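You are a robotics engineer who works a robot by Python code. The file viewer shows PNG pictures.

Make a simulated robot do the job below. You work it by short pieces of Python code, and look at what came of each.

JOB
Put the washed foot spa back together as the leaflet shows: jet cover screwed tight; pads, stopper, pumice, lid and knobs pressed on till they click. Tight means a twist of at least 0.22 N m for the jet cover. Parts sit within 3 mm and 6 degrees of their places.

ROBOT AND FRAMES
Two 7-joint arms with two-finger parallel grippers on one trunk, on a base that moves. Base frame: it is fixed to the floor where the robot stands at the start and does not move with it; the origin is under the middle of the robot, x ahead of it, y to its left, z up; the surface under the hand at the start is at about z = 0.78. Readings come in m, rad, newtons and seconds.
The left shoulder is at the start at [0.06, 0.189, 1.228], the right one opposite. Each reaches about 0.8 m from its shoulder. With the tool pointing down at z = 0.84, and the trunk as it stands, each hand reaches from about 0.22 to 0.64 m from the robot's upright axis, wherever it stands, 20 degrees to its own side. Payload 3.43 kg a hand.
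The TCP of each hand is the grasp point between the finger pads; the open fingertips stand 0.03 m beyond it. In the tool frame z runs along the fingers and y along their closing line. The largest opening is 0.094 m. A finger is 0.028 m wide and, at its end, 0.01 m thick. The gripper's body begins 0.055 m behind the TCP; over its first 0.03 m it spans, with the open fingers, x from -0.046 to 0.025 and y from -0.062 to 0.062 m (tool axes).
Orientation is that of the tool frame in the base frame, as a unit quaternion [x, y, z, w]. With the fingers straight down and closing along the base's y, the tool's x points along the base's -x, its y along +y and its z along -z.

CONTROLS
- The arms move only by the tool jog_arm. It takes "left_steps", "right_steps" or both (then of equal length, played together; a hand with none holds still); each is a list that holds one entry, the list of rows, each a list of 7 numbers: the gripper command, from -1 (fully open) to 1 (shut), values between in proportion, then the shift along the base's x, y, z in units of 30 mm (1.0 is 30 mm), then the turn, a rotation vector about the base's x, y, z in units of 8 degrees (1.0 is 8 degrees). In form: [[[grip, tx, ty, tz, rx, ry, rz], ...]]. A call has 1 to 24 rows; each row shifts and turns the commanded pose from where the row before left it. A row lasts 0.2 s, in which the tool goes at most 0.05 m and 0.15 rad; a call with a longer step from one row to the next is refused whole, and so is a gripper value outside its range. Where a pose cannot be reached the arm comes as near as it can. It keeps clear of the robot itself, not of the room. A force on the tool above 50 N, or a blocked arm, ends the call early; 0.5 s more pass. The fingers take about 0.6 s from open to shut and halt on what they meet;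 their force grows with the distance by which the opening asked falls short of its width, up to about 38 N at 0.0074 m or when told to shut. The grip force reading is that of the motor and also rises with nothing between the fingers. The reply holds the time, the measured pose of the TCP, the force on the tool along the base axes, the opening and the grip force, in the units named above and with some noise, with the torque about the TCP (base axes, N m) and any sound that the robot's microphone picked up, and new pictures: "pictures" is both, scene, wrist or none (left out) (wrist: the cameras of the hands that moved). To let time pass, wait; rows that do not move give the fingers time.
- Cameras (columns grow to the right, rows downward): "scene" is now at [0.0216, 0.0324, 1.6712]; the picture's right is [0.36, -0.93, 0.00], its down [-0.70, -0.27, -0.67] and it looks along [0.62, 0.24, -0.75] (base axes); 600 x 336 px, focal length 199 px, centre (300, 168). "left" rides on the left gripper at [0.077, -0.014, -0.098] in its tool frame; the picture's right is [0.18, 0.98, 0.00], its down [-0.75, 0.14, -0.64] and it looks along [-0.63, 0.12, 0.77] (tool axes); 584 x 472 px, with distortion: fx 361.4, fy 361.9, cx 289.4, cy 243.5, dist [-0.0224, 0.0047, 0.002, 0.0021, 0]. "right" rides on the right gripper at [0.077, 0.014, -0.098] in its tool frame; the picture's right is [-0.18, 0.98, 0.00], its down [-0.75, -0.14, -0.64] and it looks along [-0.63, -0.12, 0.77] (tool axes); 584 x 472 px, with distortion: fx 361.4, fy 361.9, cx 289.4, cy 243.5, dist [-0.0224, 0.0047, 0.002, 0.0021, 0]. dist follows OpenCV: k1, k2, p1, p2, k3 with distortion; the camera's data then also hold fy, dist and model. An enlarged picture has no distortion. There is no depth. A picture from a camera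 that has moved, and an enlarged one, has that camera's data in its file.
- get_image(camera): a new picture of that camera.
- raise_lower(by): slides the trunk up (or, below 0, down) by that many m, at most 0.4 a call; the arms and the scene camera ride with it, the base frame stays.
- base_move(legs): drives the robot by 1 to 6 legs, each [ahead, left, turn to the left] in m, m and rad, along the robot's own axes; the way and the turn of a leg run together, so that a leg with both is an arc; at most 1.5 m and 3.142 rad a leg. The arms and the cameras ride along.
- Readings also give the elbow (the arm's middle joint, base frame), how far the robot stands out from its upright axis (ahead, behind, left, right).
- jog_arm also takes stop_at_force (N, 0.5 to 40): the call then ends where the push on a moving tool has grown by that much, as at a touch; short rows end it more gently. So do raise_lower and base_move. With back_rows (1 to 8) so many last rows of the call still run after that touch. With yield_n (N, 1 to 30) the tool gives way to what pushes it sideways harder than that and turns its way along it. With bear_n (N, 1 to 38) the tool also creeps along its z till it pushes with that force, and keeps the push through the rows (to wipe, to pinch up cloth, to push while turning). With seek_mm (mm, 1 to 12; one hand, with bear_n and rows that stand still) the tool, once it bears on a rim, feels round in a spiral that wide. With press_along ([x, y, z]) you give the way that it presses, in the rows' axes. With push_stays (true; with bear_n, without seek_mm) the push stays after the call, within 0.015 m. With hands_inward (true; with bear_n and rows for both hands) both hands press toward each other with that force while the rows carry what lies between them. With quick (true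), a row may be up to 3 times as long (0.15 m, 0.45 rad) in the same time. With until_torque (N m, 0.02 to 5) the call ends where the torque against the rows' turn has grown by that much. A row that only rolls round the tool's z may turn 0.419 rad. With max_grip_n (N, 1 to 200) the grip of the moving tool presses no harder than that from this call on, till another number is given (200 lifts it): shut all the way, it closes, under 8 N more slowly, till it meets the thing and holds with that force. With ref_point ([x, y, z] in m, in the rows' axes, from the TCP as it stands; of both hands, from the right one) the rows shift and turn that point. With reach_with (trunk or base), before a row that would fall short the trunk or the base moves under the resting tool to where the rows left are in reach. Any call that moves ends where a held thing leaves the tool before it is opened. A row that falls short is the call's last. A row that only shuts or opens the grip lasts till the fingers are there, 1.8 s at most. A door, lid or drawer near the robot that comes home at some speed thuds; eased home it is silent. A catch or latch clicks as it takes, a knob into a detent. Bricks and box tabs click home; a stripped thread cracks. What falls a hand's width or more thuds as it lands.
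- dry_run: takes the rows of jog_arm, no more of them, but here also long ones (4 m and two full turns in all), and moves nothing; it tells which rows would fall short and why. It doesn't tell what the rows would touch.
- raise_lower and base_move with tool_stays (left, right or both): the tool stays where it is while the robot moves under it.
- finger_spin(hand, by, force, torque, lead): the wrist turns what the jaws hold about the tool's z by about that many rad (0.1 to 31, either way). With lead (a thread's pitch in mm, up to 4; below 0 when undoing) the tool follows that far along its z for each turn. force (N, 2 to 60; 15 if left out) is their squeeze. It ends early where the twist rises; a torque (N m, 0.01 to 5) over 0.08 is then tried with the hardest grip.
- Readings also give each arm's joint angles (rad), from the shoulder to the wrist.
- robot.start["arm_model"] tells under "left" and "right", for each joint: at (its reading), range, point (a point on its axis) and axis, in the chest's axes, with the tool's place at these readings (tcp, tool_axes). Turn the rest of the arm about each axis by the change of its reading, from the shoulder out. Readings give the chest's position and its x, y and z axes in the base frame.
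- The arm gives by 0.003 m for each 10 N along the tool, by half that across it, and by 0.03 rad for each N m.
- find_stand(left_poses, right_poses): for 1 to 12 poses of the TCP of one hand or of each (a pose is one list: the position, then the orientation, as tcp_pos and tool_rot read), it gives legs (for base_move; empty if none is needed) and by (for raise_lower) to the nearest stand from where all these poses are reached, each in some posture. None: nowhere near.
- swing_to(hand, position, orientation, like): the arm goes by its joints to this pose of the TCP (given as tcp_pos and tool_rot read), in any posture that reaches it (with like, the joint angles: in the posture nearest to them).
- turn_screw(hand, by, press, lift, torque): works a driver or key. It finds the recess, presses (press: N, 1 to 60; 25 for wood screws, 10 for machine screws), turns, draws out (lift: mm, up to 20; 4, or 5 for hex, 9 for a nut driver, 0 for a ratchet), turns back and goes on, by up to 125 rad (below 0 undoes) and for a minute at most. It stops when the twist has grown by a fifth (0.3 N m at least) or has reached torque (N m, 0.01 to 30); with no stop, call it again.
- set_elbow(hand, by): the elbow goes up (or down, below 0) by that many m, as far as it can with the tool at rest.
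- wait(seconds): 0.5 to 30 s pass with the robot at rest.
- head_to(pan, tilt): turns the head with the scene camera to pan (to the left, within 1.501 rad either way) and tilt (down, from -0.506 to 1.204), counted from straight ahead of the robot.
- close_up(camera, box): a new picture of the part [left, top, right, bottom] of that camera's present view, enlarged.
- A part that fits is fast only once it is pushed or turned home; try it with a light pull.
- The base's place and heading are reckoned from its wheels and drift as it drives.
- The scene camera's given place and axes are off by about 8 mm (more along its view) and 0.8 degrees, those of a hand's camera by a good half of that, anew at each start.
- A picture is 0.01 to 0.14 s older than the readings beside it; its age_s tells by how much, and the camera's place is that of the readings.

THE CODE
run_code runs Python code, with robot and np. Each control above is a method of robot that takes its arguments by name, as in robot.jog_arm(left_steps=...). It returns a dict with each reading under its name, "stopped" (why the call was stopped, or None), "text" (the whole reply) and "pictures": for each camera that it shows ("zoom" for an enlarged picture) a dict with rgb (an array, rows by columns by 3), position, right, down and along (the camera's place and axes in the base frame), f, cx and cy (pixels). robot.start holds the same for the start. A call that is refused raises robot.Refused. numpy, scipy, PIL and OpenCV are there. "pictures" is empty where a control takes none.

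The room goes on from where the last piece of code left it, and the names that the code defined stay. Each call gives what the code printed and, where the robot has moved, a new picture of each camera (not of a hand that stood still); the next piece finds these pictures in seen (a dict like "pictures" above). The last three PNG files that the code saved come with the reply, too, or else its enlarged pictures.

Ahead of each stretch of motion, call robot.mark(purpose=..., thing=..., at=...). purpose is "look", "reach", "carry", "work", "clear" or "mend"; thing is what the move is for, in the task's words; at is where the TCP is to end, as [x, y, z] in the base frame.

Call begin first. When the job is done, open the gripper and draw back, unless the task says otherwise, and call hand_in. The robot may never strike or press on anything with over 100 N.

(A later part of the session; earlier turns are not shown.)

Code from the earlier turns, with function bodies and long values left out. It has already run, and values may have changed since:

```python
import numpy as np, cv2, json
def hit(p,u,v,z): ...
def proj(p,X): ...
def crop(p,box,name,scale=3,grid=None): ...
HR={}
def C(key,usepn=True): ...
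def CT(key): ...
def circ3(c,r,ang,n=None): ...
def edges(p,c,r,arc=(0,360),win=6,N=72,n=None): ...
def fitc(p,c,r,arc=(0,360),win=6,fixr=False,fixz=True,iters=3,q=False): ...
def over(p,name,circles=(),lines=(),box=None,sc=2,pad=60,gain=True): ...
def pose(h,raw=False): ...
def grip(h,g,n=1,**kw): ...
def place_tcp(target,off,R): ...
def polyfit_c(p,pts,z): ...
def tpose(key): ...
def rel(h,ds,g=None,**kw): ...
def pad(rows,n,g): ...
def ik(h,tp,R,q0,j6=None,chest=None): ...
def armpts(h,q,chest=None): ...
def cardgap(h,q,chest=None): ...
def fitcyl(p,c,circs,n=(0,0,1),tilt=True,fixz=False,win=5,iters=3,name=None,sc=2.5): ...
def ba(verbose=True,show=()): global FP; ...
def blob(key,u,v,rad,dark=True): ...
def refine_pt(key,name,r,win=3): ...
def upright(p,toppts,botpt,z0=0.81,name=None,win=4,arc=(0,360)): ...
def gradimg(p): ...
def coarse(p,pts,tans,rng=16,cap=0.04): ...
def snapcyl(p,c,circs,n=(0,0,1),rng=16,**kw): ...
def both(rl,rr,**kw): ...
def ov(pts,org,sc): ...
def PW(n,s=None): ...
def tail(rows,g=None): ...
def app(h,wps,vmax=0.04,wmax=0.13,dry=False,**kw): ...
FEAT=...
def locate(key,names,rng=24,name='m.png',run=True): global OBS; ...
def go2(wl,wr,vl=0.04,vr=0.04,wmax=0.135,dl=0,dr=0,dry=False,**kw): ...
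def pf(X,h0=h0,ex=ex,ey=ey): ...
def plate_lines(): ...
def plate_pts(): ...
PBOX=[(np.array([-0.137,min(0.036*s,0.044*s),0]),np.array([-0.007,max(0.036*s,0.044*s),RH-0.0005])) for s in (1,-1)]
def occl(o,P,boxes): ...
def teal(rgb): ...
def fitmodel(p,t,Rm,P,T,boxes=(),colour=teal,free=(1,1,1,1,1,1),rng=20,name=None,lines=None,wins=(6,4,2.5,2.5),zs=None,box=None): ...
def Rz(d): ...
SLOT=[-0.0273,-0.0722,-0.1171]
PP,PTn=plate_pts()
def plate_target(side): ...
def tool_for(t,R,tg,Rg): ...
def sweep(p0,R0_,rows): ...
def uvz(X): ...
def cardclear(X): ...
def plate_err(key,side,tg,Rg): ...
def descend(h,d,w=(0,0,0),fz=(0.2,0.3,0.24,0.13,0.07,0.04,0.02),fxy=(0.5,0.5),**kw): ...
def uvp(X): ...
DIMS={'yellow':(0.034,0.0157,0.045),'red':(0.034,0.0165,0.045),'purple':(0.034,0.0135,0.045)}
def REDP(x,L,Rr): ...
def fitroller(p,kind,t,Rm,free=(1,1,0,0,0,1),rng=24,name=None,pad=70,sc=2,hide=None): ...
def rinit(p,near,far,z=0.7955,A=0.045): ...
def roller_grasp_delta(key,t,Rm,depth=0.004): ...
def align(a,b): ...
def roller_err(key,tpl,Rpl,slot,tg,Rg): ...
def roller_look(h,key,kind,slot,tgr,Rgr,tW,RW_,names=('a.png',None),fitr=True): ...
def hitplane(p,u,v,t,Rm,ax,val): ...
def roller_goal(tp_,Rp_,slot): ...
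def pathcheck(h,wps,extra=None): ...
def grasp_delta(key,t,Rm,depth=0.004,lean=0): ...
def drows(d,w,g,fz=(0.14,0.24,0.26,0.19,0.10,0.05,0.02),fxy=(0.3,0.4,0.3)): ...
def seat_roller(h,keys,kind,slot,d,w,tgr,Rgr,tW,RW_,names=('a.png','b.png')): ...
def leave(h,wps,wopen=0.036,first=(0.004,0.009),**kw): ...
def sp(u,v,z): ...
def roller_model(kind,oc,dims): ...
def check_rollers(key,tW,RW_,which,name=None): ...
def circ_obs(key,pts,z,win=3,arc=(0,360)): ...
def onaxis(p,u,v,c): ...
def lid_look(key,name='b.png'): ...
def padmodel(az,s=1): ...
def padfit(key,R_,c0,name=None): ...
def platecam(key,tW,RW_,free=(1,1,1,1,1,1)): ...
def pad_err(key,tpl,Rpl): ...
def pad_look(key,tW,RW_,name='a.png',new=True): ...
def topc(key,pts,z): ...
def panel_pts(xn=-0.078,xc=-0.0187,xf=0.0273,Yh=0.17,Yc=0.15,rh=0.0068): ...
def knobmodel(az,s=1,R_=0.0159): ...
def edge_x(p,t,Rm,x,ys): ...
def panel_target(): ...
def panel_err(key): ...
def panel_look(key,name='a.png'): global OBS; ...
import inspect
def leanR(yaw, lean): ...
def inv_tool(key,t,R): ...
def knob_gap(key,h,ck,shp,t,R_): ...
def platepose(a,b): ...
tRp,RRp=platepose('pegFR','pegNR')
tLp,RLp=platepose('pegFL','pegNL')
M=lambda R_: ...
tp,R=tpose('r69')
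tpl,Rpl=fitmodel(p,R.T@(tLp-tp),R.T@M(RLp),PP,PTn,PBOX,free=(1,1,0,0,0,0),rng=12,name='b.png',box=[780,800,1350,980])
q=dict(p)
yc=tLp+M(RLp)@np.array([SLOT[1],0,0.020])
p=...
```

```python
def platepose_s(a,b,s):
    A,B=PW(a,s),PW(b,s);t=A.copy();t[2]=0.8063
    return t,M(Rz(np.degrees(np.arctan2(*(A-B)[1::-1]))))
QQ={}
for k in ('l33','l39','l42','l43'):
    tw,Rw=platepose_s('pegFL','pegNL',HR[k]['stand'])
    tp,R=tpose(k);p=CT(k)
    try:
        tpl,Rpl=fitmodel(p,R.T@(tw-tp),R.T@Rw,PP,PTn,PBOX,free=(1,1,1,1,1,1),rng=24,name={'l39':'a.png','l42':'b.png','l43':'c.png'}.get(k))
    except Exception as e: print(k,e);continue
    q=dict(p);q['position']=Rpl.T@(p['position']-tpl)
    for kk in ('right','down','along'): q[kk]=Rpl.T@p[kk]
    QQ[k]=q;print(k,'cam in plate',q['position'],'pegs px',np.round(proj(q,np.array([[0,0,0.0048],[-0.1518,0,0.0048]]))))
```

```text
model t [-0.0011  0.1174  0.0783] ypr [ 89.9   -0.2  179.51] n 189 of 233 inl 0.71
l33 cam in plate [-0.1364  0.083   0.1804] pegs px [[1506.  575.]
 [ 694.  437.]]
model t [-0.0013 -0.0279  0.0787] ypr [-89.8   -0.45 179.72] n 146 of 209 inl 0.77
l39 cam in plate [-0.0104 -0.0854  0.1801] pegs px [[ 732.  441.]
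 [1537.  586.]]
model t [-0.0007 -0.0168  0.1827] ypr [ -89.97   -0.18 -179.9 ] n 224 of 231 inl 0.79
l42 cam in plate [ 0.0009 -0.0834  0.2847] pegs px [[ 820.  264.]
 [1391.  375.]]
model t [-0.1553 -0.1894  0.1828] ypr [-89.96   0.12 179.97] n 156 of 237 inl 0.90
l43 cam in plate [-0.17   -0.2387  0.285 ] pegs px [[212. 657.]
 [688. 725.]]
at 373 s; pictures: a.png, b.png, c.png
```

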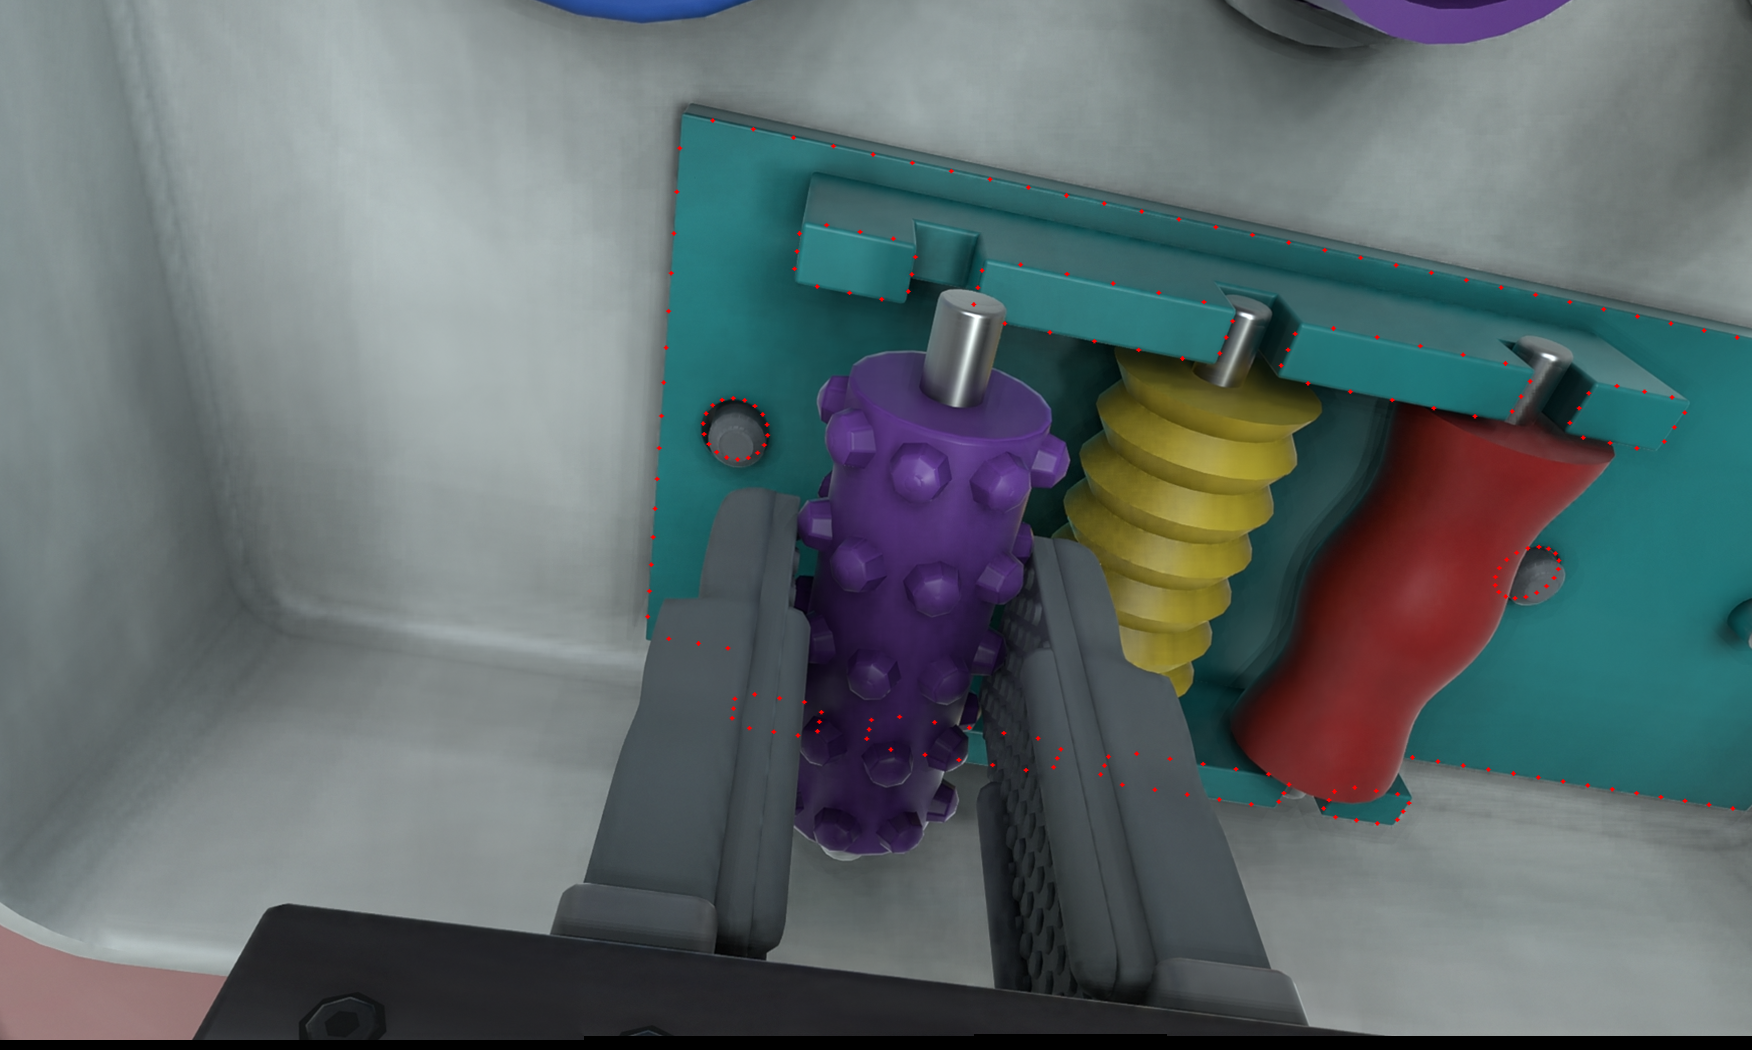

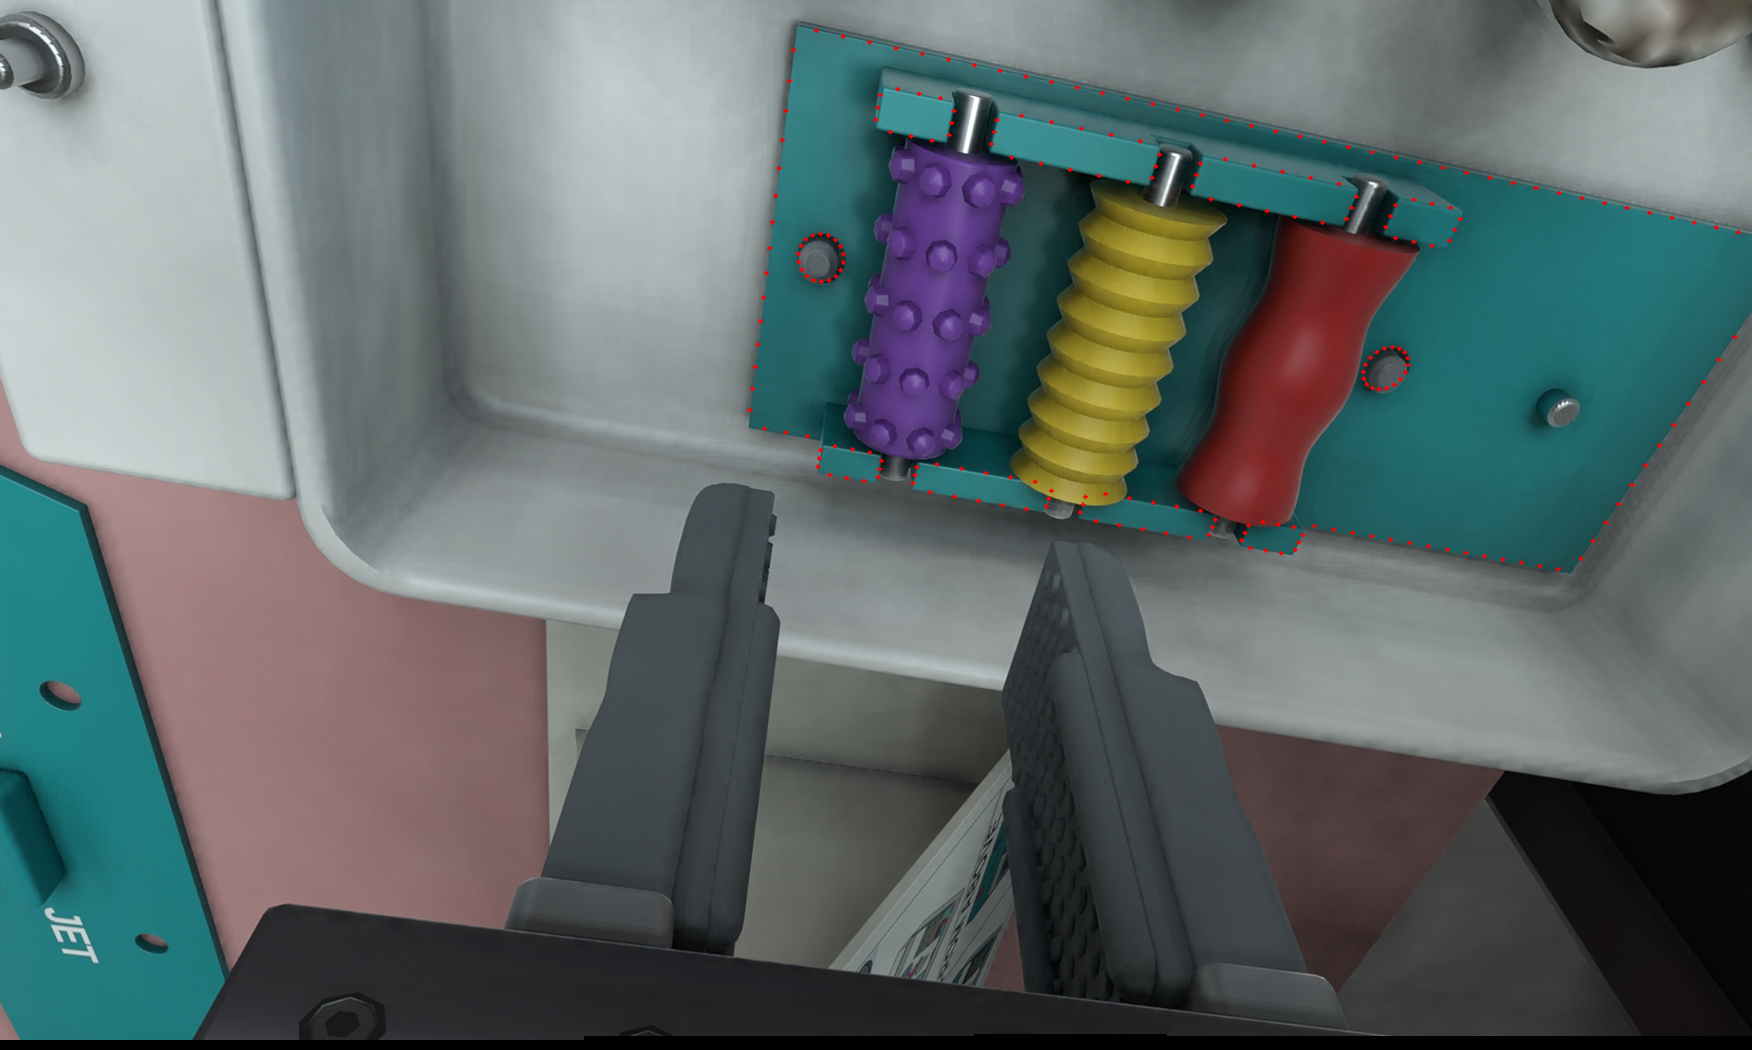

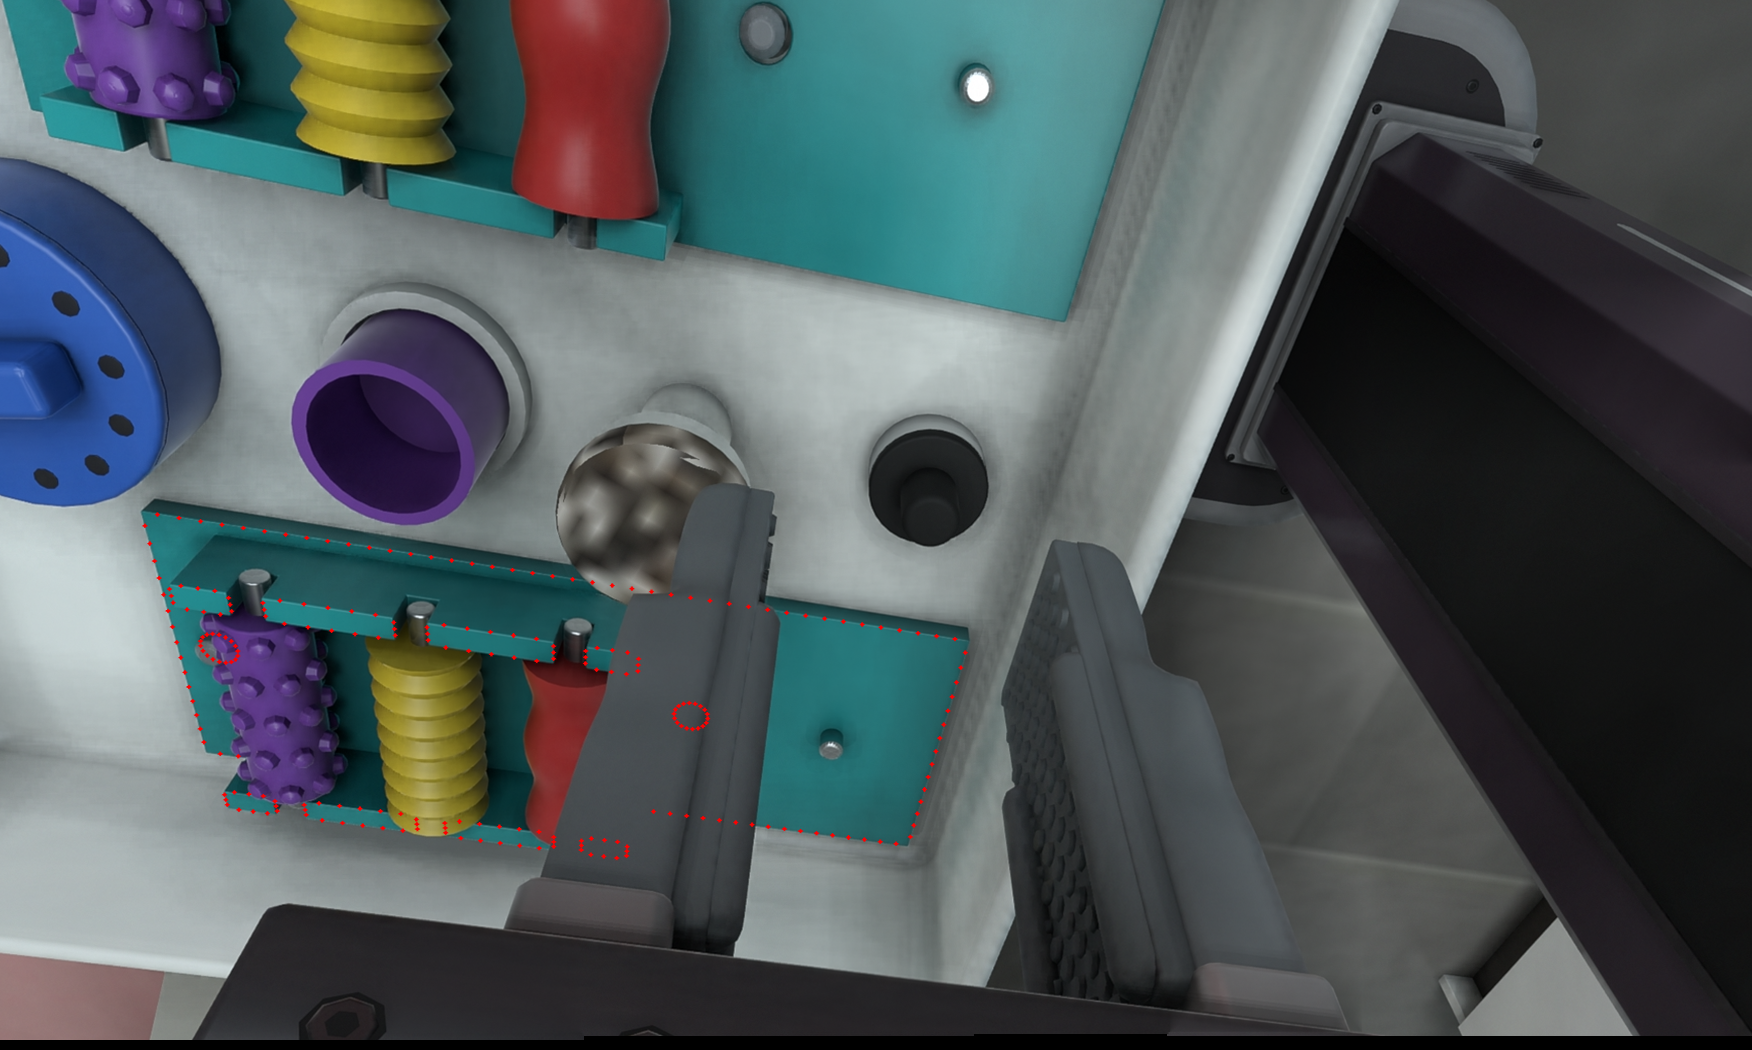

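```python
for k,pxs in (('l42',[(819,260),(1388,372)]),('l39',[(737,441)])):
    q=QQ[k]
    for px in pxs:
        c,_=fitc(q,hit(q,*px,0.0048),0.0029,win=2.6,q=True);print(k,'peg in plate',np.round(c*1000,2))
for k in ('l42','l43'):
    q=QQ[k];hide=lambda X:occl(q['position'],X,PBOX);t0=np.array([SLOT[1],0.0018,0.020])
    t,Rm=fitroller(q,'yellow',t0,M(Rz(-90)),free=(1,1,0,0,0,0),rng=3,hide=hide);print(k,'left yellow',np.round((t-[SLOT[1],0,0.02])*1000,2))
# right plate now
tp,R=tpose('r69');p=CT('r69')
tpl,Rpl=fitmodel(p,R.T@(tRp-tp),R.T@M(RRp),PP,PTn,PBOX,free=(1,1,1,1,1,1),rng=24)
q=dict(p);q['position']=Rpl.T@(p['position']-tpl)
for kk in ('right','down','along'): q[kk]=Rpl.T@p[kk]
hide=lambda X:occl(q['position'],X,PBOX)
c,_=fitc(q,hit(q,892,549,0.0048),0.0029,win=2.6,q=True);print('right peg in plate',np.round(c*1000,2))
for sl,kind,nm in ((1,'yellow','a.png'),(2,'red','b.png')):
    t0=np.array([SLOT[sl]-0.0006,0,0.020]);t,Rm=fitroller(q,kind,t0,M(Rz(-90)),free=(1,1,0,0,0,0),rng=3,hide=hide,name=nm,sc=3);print('right',kind,np.round((t-[SLOT[sl],0,0.02])*1000,2))
```

```text
l42 peg in plate [ 0.44 -0.19  4.8 ]
l42 peg in plate [-151.55    0.2     4.8 ]
l39 peg in plate [-0.79  0.2   4.8 ]
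model t [-0.0728  0.0021  0.02  ] ypr [-90.   0.   0.] n 157 of 161 inl 0.87
model t [-0.0728  0.0021  0.02  ] ypr [-90.   0.   0.] n 159 of 163 inl 0.89
l42 left yellow [-0.61  2.12  0.  ]
model t [-0.0728  0.0023  0.02  ] ypr [-90.   0.   0.] n 135 of 135 inl 0.93
model t [-0.0728  0.0023  0.02  ] ypr [-90.   0.   0.] n 138 of 138 inl 0.95
l43 left yellow [-0.56  2.31 -0.  ]
model t [-0.1214 -0.0139  0.236 ] ypr [ -71.91   -0.06 -179.81] n 98 of 237 inl 0.90
right peg in plate [0.7  0.64 4.8 ]
model t [-0.073  -0.0003  0.02  ] ypr [-90.   0.   0.] n 152 of 158 inl 0.88
model t [-0.073  -0.0003  0.02  ] ypr [-90.   0.   0.] n 149 of 155 inl 0.93
right yellow [-0.82 -0.3   0.  ]
model t [-0.119   0.0018  0.02  ] ypr [-90.   0.   0.] n 153 of 162 inl 0.71
model t [-0.119   0.0018  0.02  ] ypr [-90.   0.   0.] n 140 of 145 inl 0.81
right red [-1.86  1.79 -0.  ]
at 373 s; pictures: a.png, b.png
```

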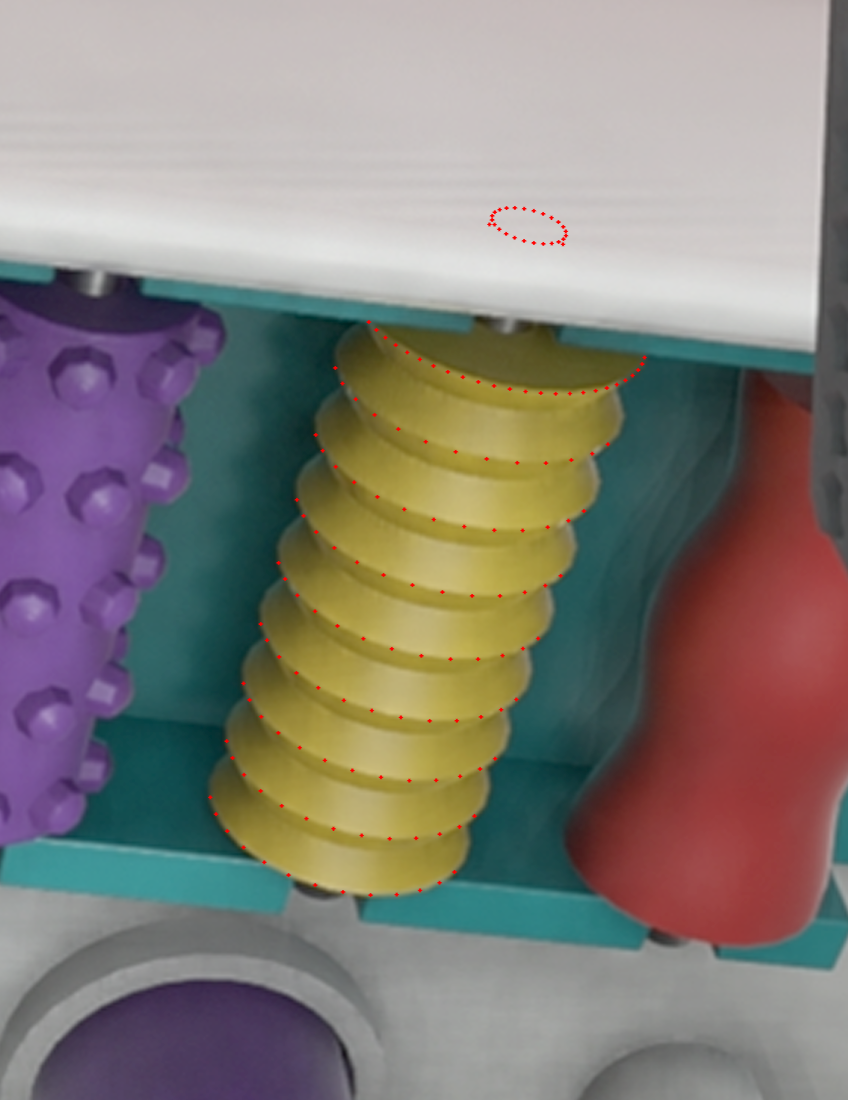

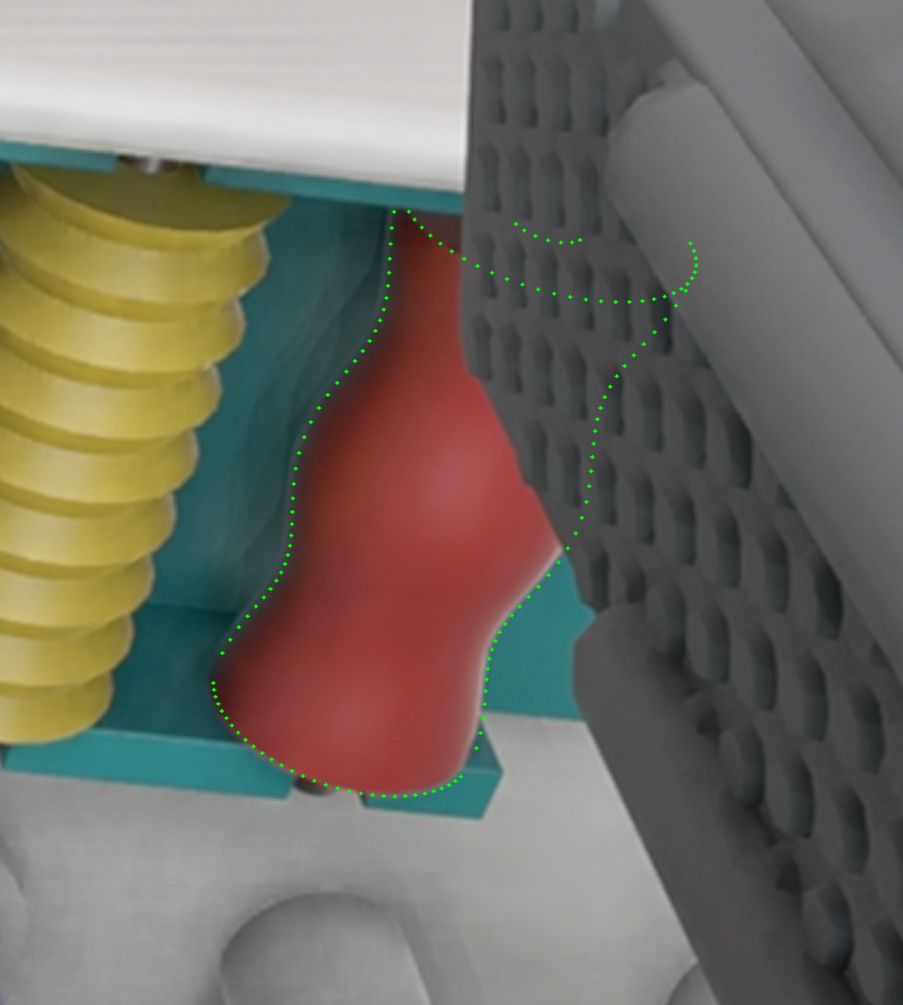

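```python
rc=tRp+M(RRp)@np.array([SLOT[2],0,0.020])
cand=[]
for k,p in HR.items():
    if p['cam']=='scene' or p['stand']<3: continue
    d=rc-p['position']
    if d@p['along']>0.05:
        uv=proj(C(k),rc)[0]
        if 0<uv[0]<1752 and -50<uv[1]<950:
            uu=np.clip(uv.astype(int),0,[1751,1040]);col=p['rgb'][uu[1],uu[0]].astype(int)
            print(k,p['stand'],np.round(uv),'%.3f'%np.linalg.norm(d),col,'RED' if col[0]>1.6*col[1] else '')
```

```text
r27 3 [1160.  643.] 0.169 [ 52 133 136] 
r28 3 [1212.  741.] 0.155 [ 47 132 135] 
r30 3 [ 96. 878.] 0.295 [ 38 120 123] 
r32 3 [838. 448.] 0.172 [67 38 40] RED
r33 3 [844. 513.] 0.160 [71 29 28] RED
r34 3 [820. 562.] 0.148 [59 16 17] RED
l28 3 [590. 454.] 0.176 [119  61  60] RED
l29 3 [568. 518.] 0.162 [135  75  74] RED
l30 3 [550. 560.] 0.148 [130  78  77] RED
r38 4 [303. 530.] 0.203 [147  56  57] RED
r39 4 [261. 608.] 0.191 [147  59  60] RED
r40 4 [211. 663.] 0.182 [162  63  64] RED
l43 5 [596.  16.] 0.268 [155  74  74] RED
r44 5 [653. 865.] 0.240 [42 48 49] 
r45 5 [636. 895.] 0.239 [42 45 46] 
r46 5 [630. 923.] 0.235 [58 59 59] 
r47 5 [629. 926.] 0.234 [73 76 75] 
r48 5 [628. 927.] 0.234 [33 37 37] 
r65 6 [1213.  946.] 0.397 [31 27 28] 
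r69 6 [1236.  614.] 0.399 [138  49  50] RED
at 373 s; pictures: none, as the robot has not moved
```

```python
rays=[]
for k in ('r34','l28','l29','r38','r39','l43','r69'):
    tw,Rw=platepose_s('pegFR','pegNR',HR[k]['stand'])
    tp,R=tpose(k);p=CT(k)
    tpl,Rpl=fitmodel(p,R.T@(tw-tp),R.T@Rw,PP,PTn,PBOX,free=(1,1,1,0,0,1) if k in('l43','r69') else (1,1,1,1,1,1),rng=24,name='c.png' if k=='r69' else None,box=[800,440,1340,760] if k=='r69' else None)
    q=dict(p);q['position']=Rpl.T@(p['position']-tpl)
    for kk in ('right','down','along'): q[kk]=Rpl.T@p[kk]
    hide=lambda X:occl(q['position'],X,PBOX);s=np.sign(q['position'][1]);t0=np.array([SLOT[2],0,0.020])
    t,Rm=fitroller(q,'red',t0,M(Rz(90*s)),free=(1,1,0,0,0,0),rng=8,hide=hide,name={'r38':'a.png','l43':'b.png'}.get(k),sc=2)
    print('==>',k,'cam',np.round(q['position'],3),'red',np.round((t-t0)*1000,2));rays.append((k,q['position'],t))
A=np.zeros((3,3));b=np.zeros(3)
for k,o,t in rays[1:]:
    d=(t-o)/np.linalg.norm(t-o);Pm=np.eye(3)-np.outer(d,d);A+=Pm;b+=Pm@o
print('joint',np.round((np.linalg.solve(A,b)-t0)*1000,2))
```

```text
model t [-0.0006  0.1163  0.0479] ypr [ 89.96  -0.21 179.77] n 118 of 183 inl 0.83
model t [-0.1167  0.0001  0.02  ] ypr [90.  0.  0.] n 160 of 171 inl 0.53
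model t [-0.1167  0.0001  0.02  ] ypr [90.  0.  0.] n 160 of 171 inl 0.59
==> r34 cam [-0.104  0.072  0.143] red [0.43 0.05 0.  ]
model t [-0.0005  0.0714  0.0774] ypr [  90.21   -0.2  -179.76] n 154 of 211 inl 0.73
model t [-0.1169  0.0014  0.02  ] ypr [90.  0.  0.] n 152 of 170 inl 0.64
model t [-0.1169  0.0014  0.02  ] ypr [90.  0.  0.] n 145 of 158 inl 0.70
==> l28 cam [-0.091  0.084  0.179] red [0.18 1.38 0.  ]
model t [-0.0014  0.0724  0.0593] ypr [ 89.78  -0.03 179.93] n 156 of 213 inl 0.85
model t [-0.1171  0.0013  0.02  ] ypr [90.  0.  0.] n 134 of 169 inl 0.75
model t [-0.1171  0.0013  0.02  ] ypr [90.  0.  0.] n 126 of 157 inl 0.79
==> l29 cam [-0.091  0.085  0.161] red [0.01 1.29 0.  ]
model t [0.0009 0.0278 0.0781] ypr [  90.3    -0.12 -179.79] n 135 of 202 inl 0.83
model t [-0.1177  0.0011  0.02  ] ypr [90.  0.  0.] n 166 of 172 inl 0.58
model t [-0.1177  0.0012  0.02  ] ypr [90.  0.  0.] n 158 of 159 inl 0.70
==> r38 cam [-0.016  0.072  0.174] red [-0.59  1.18  0.  ]
model t [0.0001 0.028  0.0612] ypr [  89.79   -0.74 -179.53] n 117 of 194 inl 0.87
model t [-0.1174  0.0013  0.02  ] ypr [90.  0.  0.] n 159 of 163 inl 0.57
model t [-0.1174  0.0014  0.02  ] ypr [90.  0.  0.] n 149 of 151 inl 0.70
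==> r39 cam [-0.017  0.074  0.156] red [-0.32  1.35 -0.  ]
model t [ 0.0462 -0.1882  0.182 ] ypr [ -89.11    0.21 -179.98] n 97 of 100 inl 0.86
model t [-0.1178  0.0014  0.02  ] ypr [-90.   0.   0.] n 72 of 72 inl 0.92
model t [-0.1178  0.0014  0.02  ] ypr [-90.   0.   0.] n 72 of 72 inl 0.90
==> l43 cam [-0.168 -0.04   0.284] red [-0.66  1.42 -0.  ]
model t [-0.1209 -0.0139  0.2353] ypr [-71.89   0.02 179.98] n 97 of 237 inl 0.93
model t [-0.1188  0.0019  0.02  ] ypr [-90.   0.   0.] n 153 of 162 inl 0.74
model t [-0.1188  0.0019  0.02  ] ypr [-90.   0.   0.] n 137 of 145 inl 0.82
==> r69 cam [ 0.035 -0.192  0.331] red [-1.69  1.86 -0.  ]
joint [-0.38  1.41  0.33]
at 373 s; pictures: a.png, b.png, c.png
```

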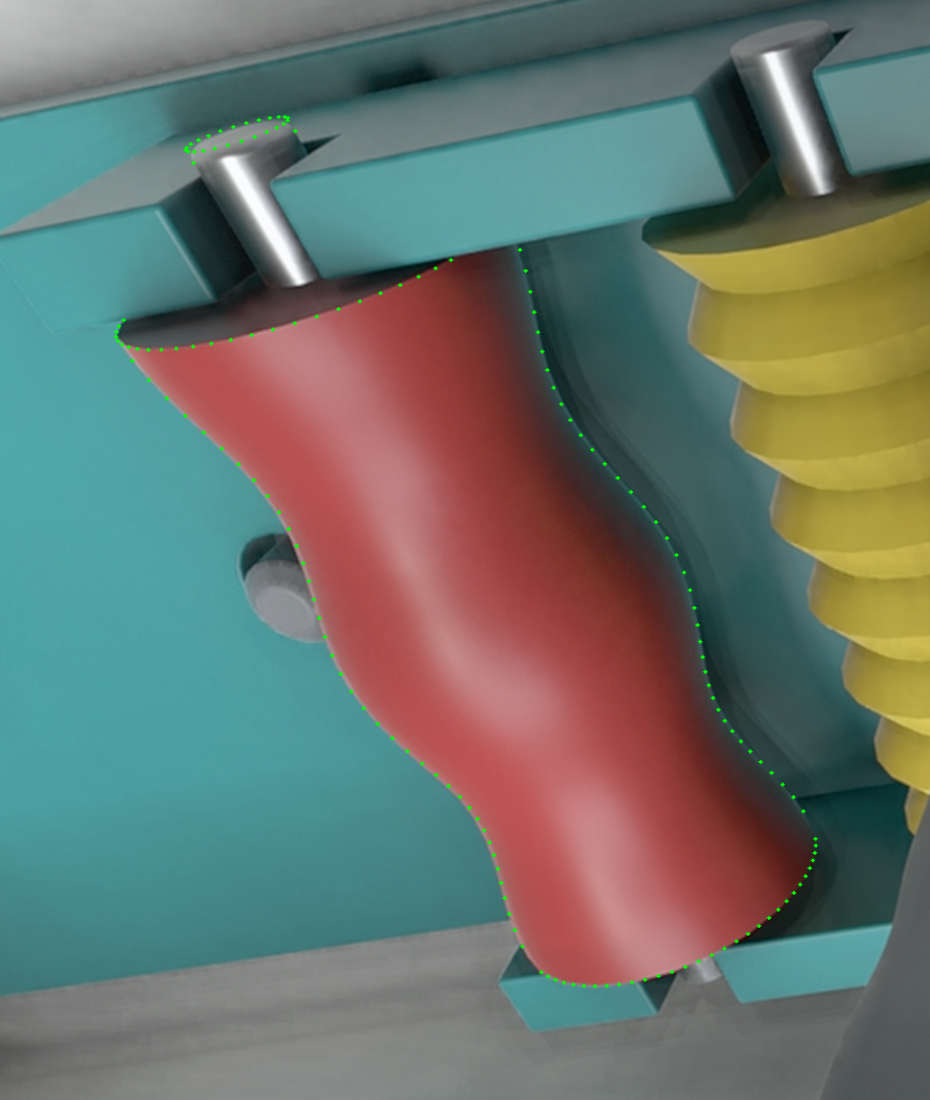

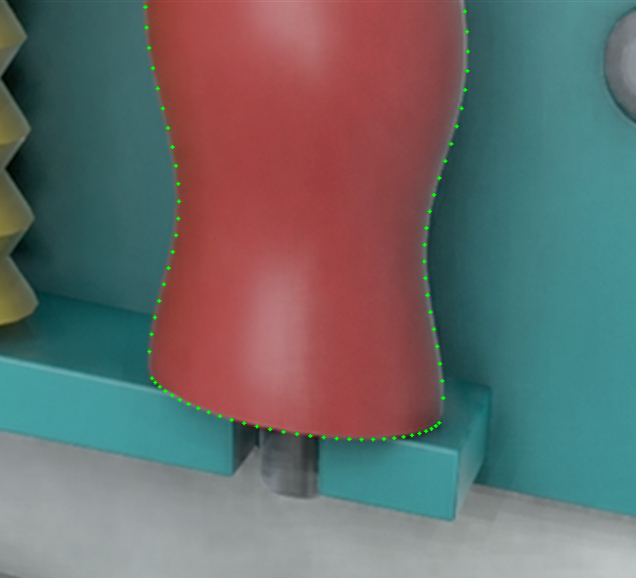

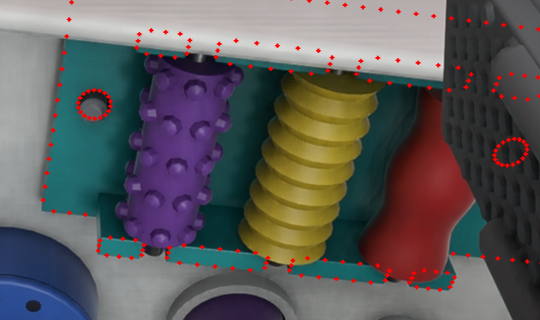

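```python
for side,(tw,Rw) in (('L',(tLp,RLp)),('R',(tRp,RRp))):
    pc=tw+M(Rw)@np.array([-0.197,0,0.01])
    out=[]
    for k,p in HR.items():
        if p['stand']<5: continue
        d=pc-p['position']
        if d@p['along']>0.05:
            uv=proj(C(k) if p['cam']!='scene' else p,pc)[0]
            if 0<uv[0]<1752 and 0<uv[1]<1000: out.append((k,tuple(np.round(uv).astype(int).tolist())))
    print(side,out)
print([k for k in HR][-45:])
crop(HR['s35'],(850,620,1400,1008),'a.png',scale=3)
```

```text
L [('s33', (966, 821)), ('l43', (826, 757)), ('s34', (968, 822)), ('r52', (869, 495)), ('r53', (852, 524)), ('r54', (858, 566)), ('r55', (858, 565)), ('r59', (87, 988)), ('s35', (967, 823)), ('s36', (889, 958)), ('s37', (889, 958)), ('r69', (1250, 967)), ('s38', (890, 958))]
R [('s33', (1122, 888)), ('l43', (971, 90)), ('r44', (288, 827)), ('r45', (269, 856)), ('r46', (254, 883)), ('r47', (252, 886)), ('s34', (1125, 889)), ('r48', (252, 886)), ('r56', (774, 935)), ('r59', (862, 498)), ('r60', (868, 529)), ('r61', (866, 565)), ('s35', (1123, 890)), ('r69', (1446, 621))]
['r44', 'r45', 'r46', 'r47', 's34', 'r48', 'r49', 'r50', 'r51', 'r52', 'r53', 'r54', 'r55', 'r56', 'r57', 'r58', 'r59', 'r60', 'r61', 's35', 'r62', 'l44', 'l45', 'r63', 'l46', 'l47', 'l48', 'l49', 'l50', 's36', 'l51', 's37', 'r64', 'l52', 'l53', 'l54', 'l55', 'l56', 'r65', 'r66', 'r67', 'r68', 'r69', 's38', 'l57']
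at 373 s; pictures: a.png
```

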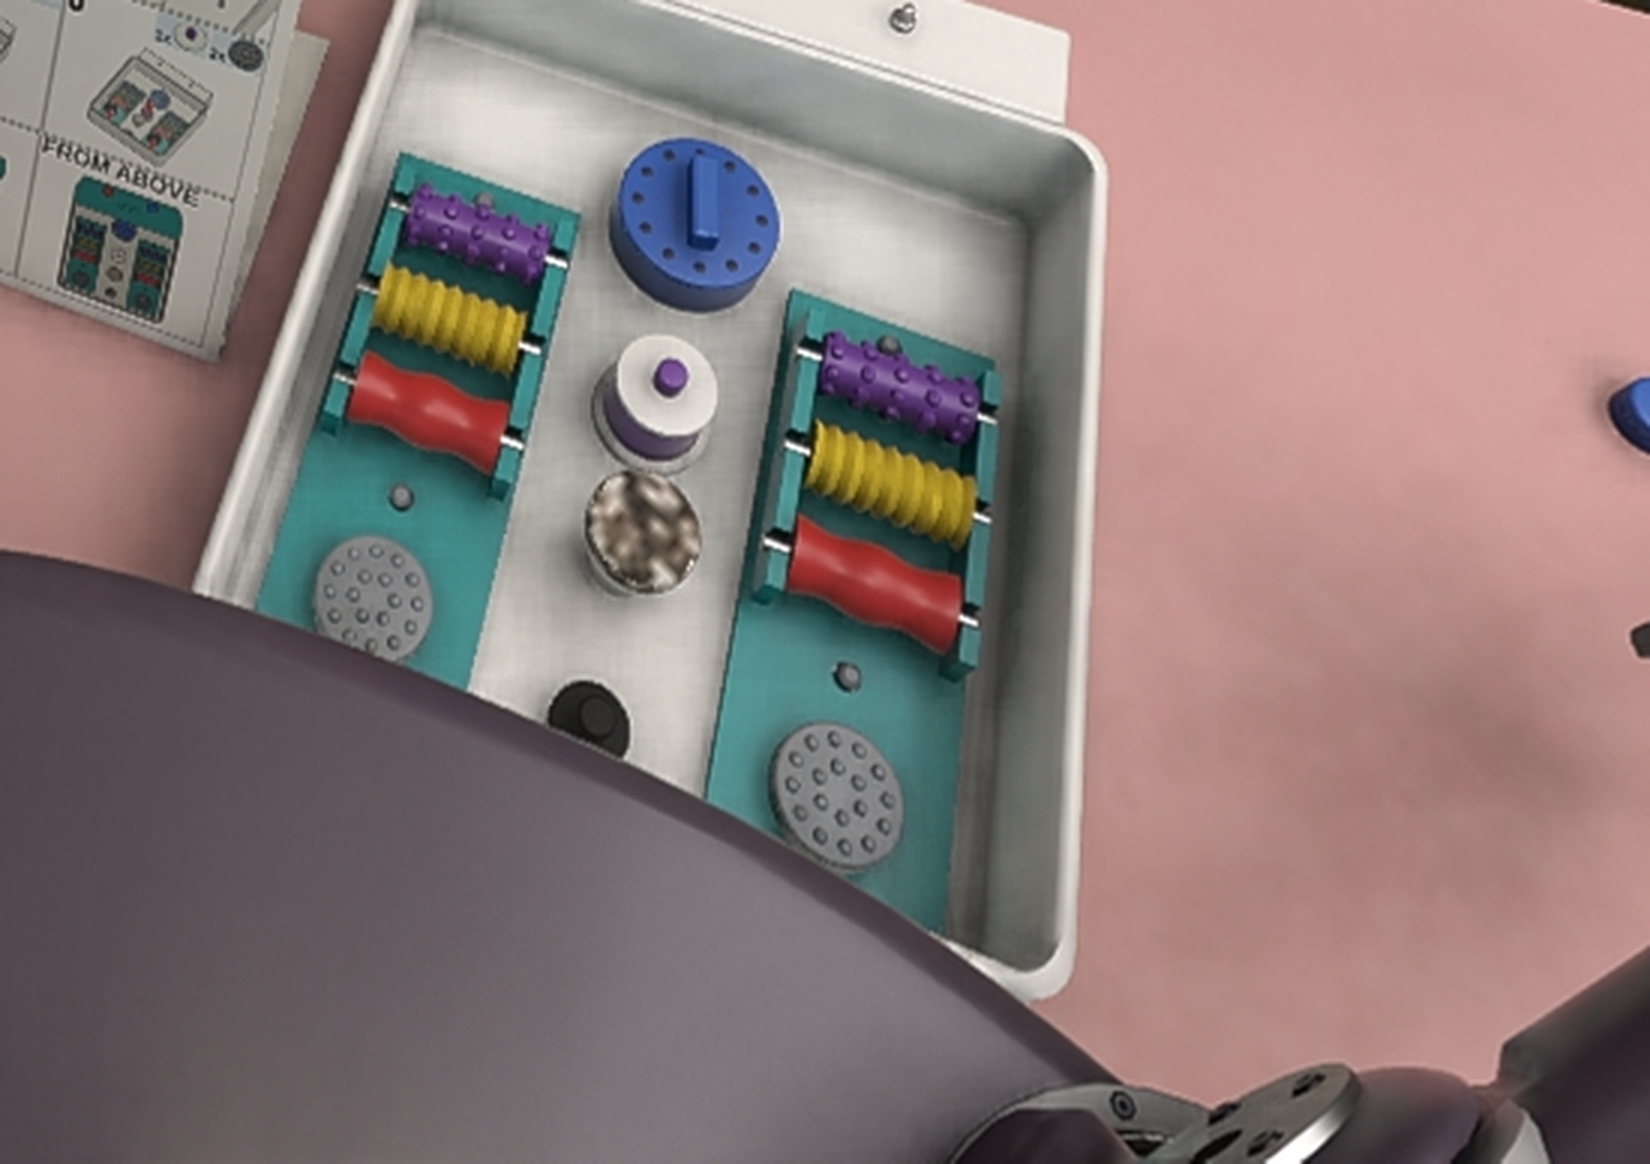

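Request:
hand_in()

```text
Handed in.
```

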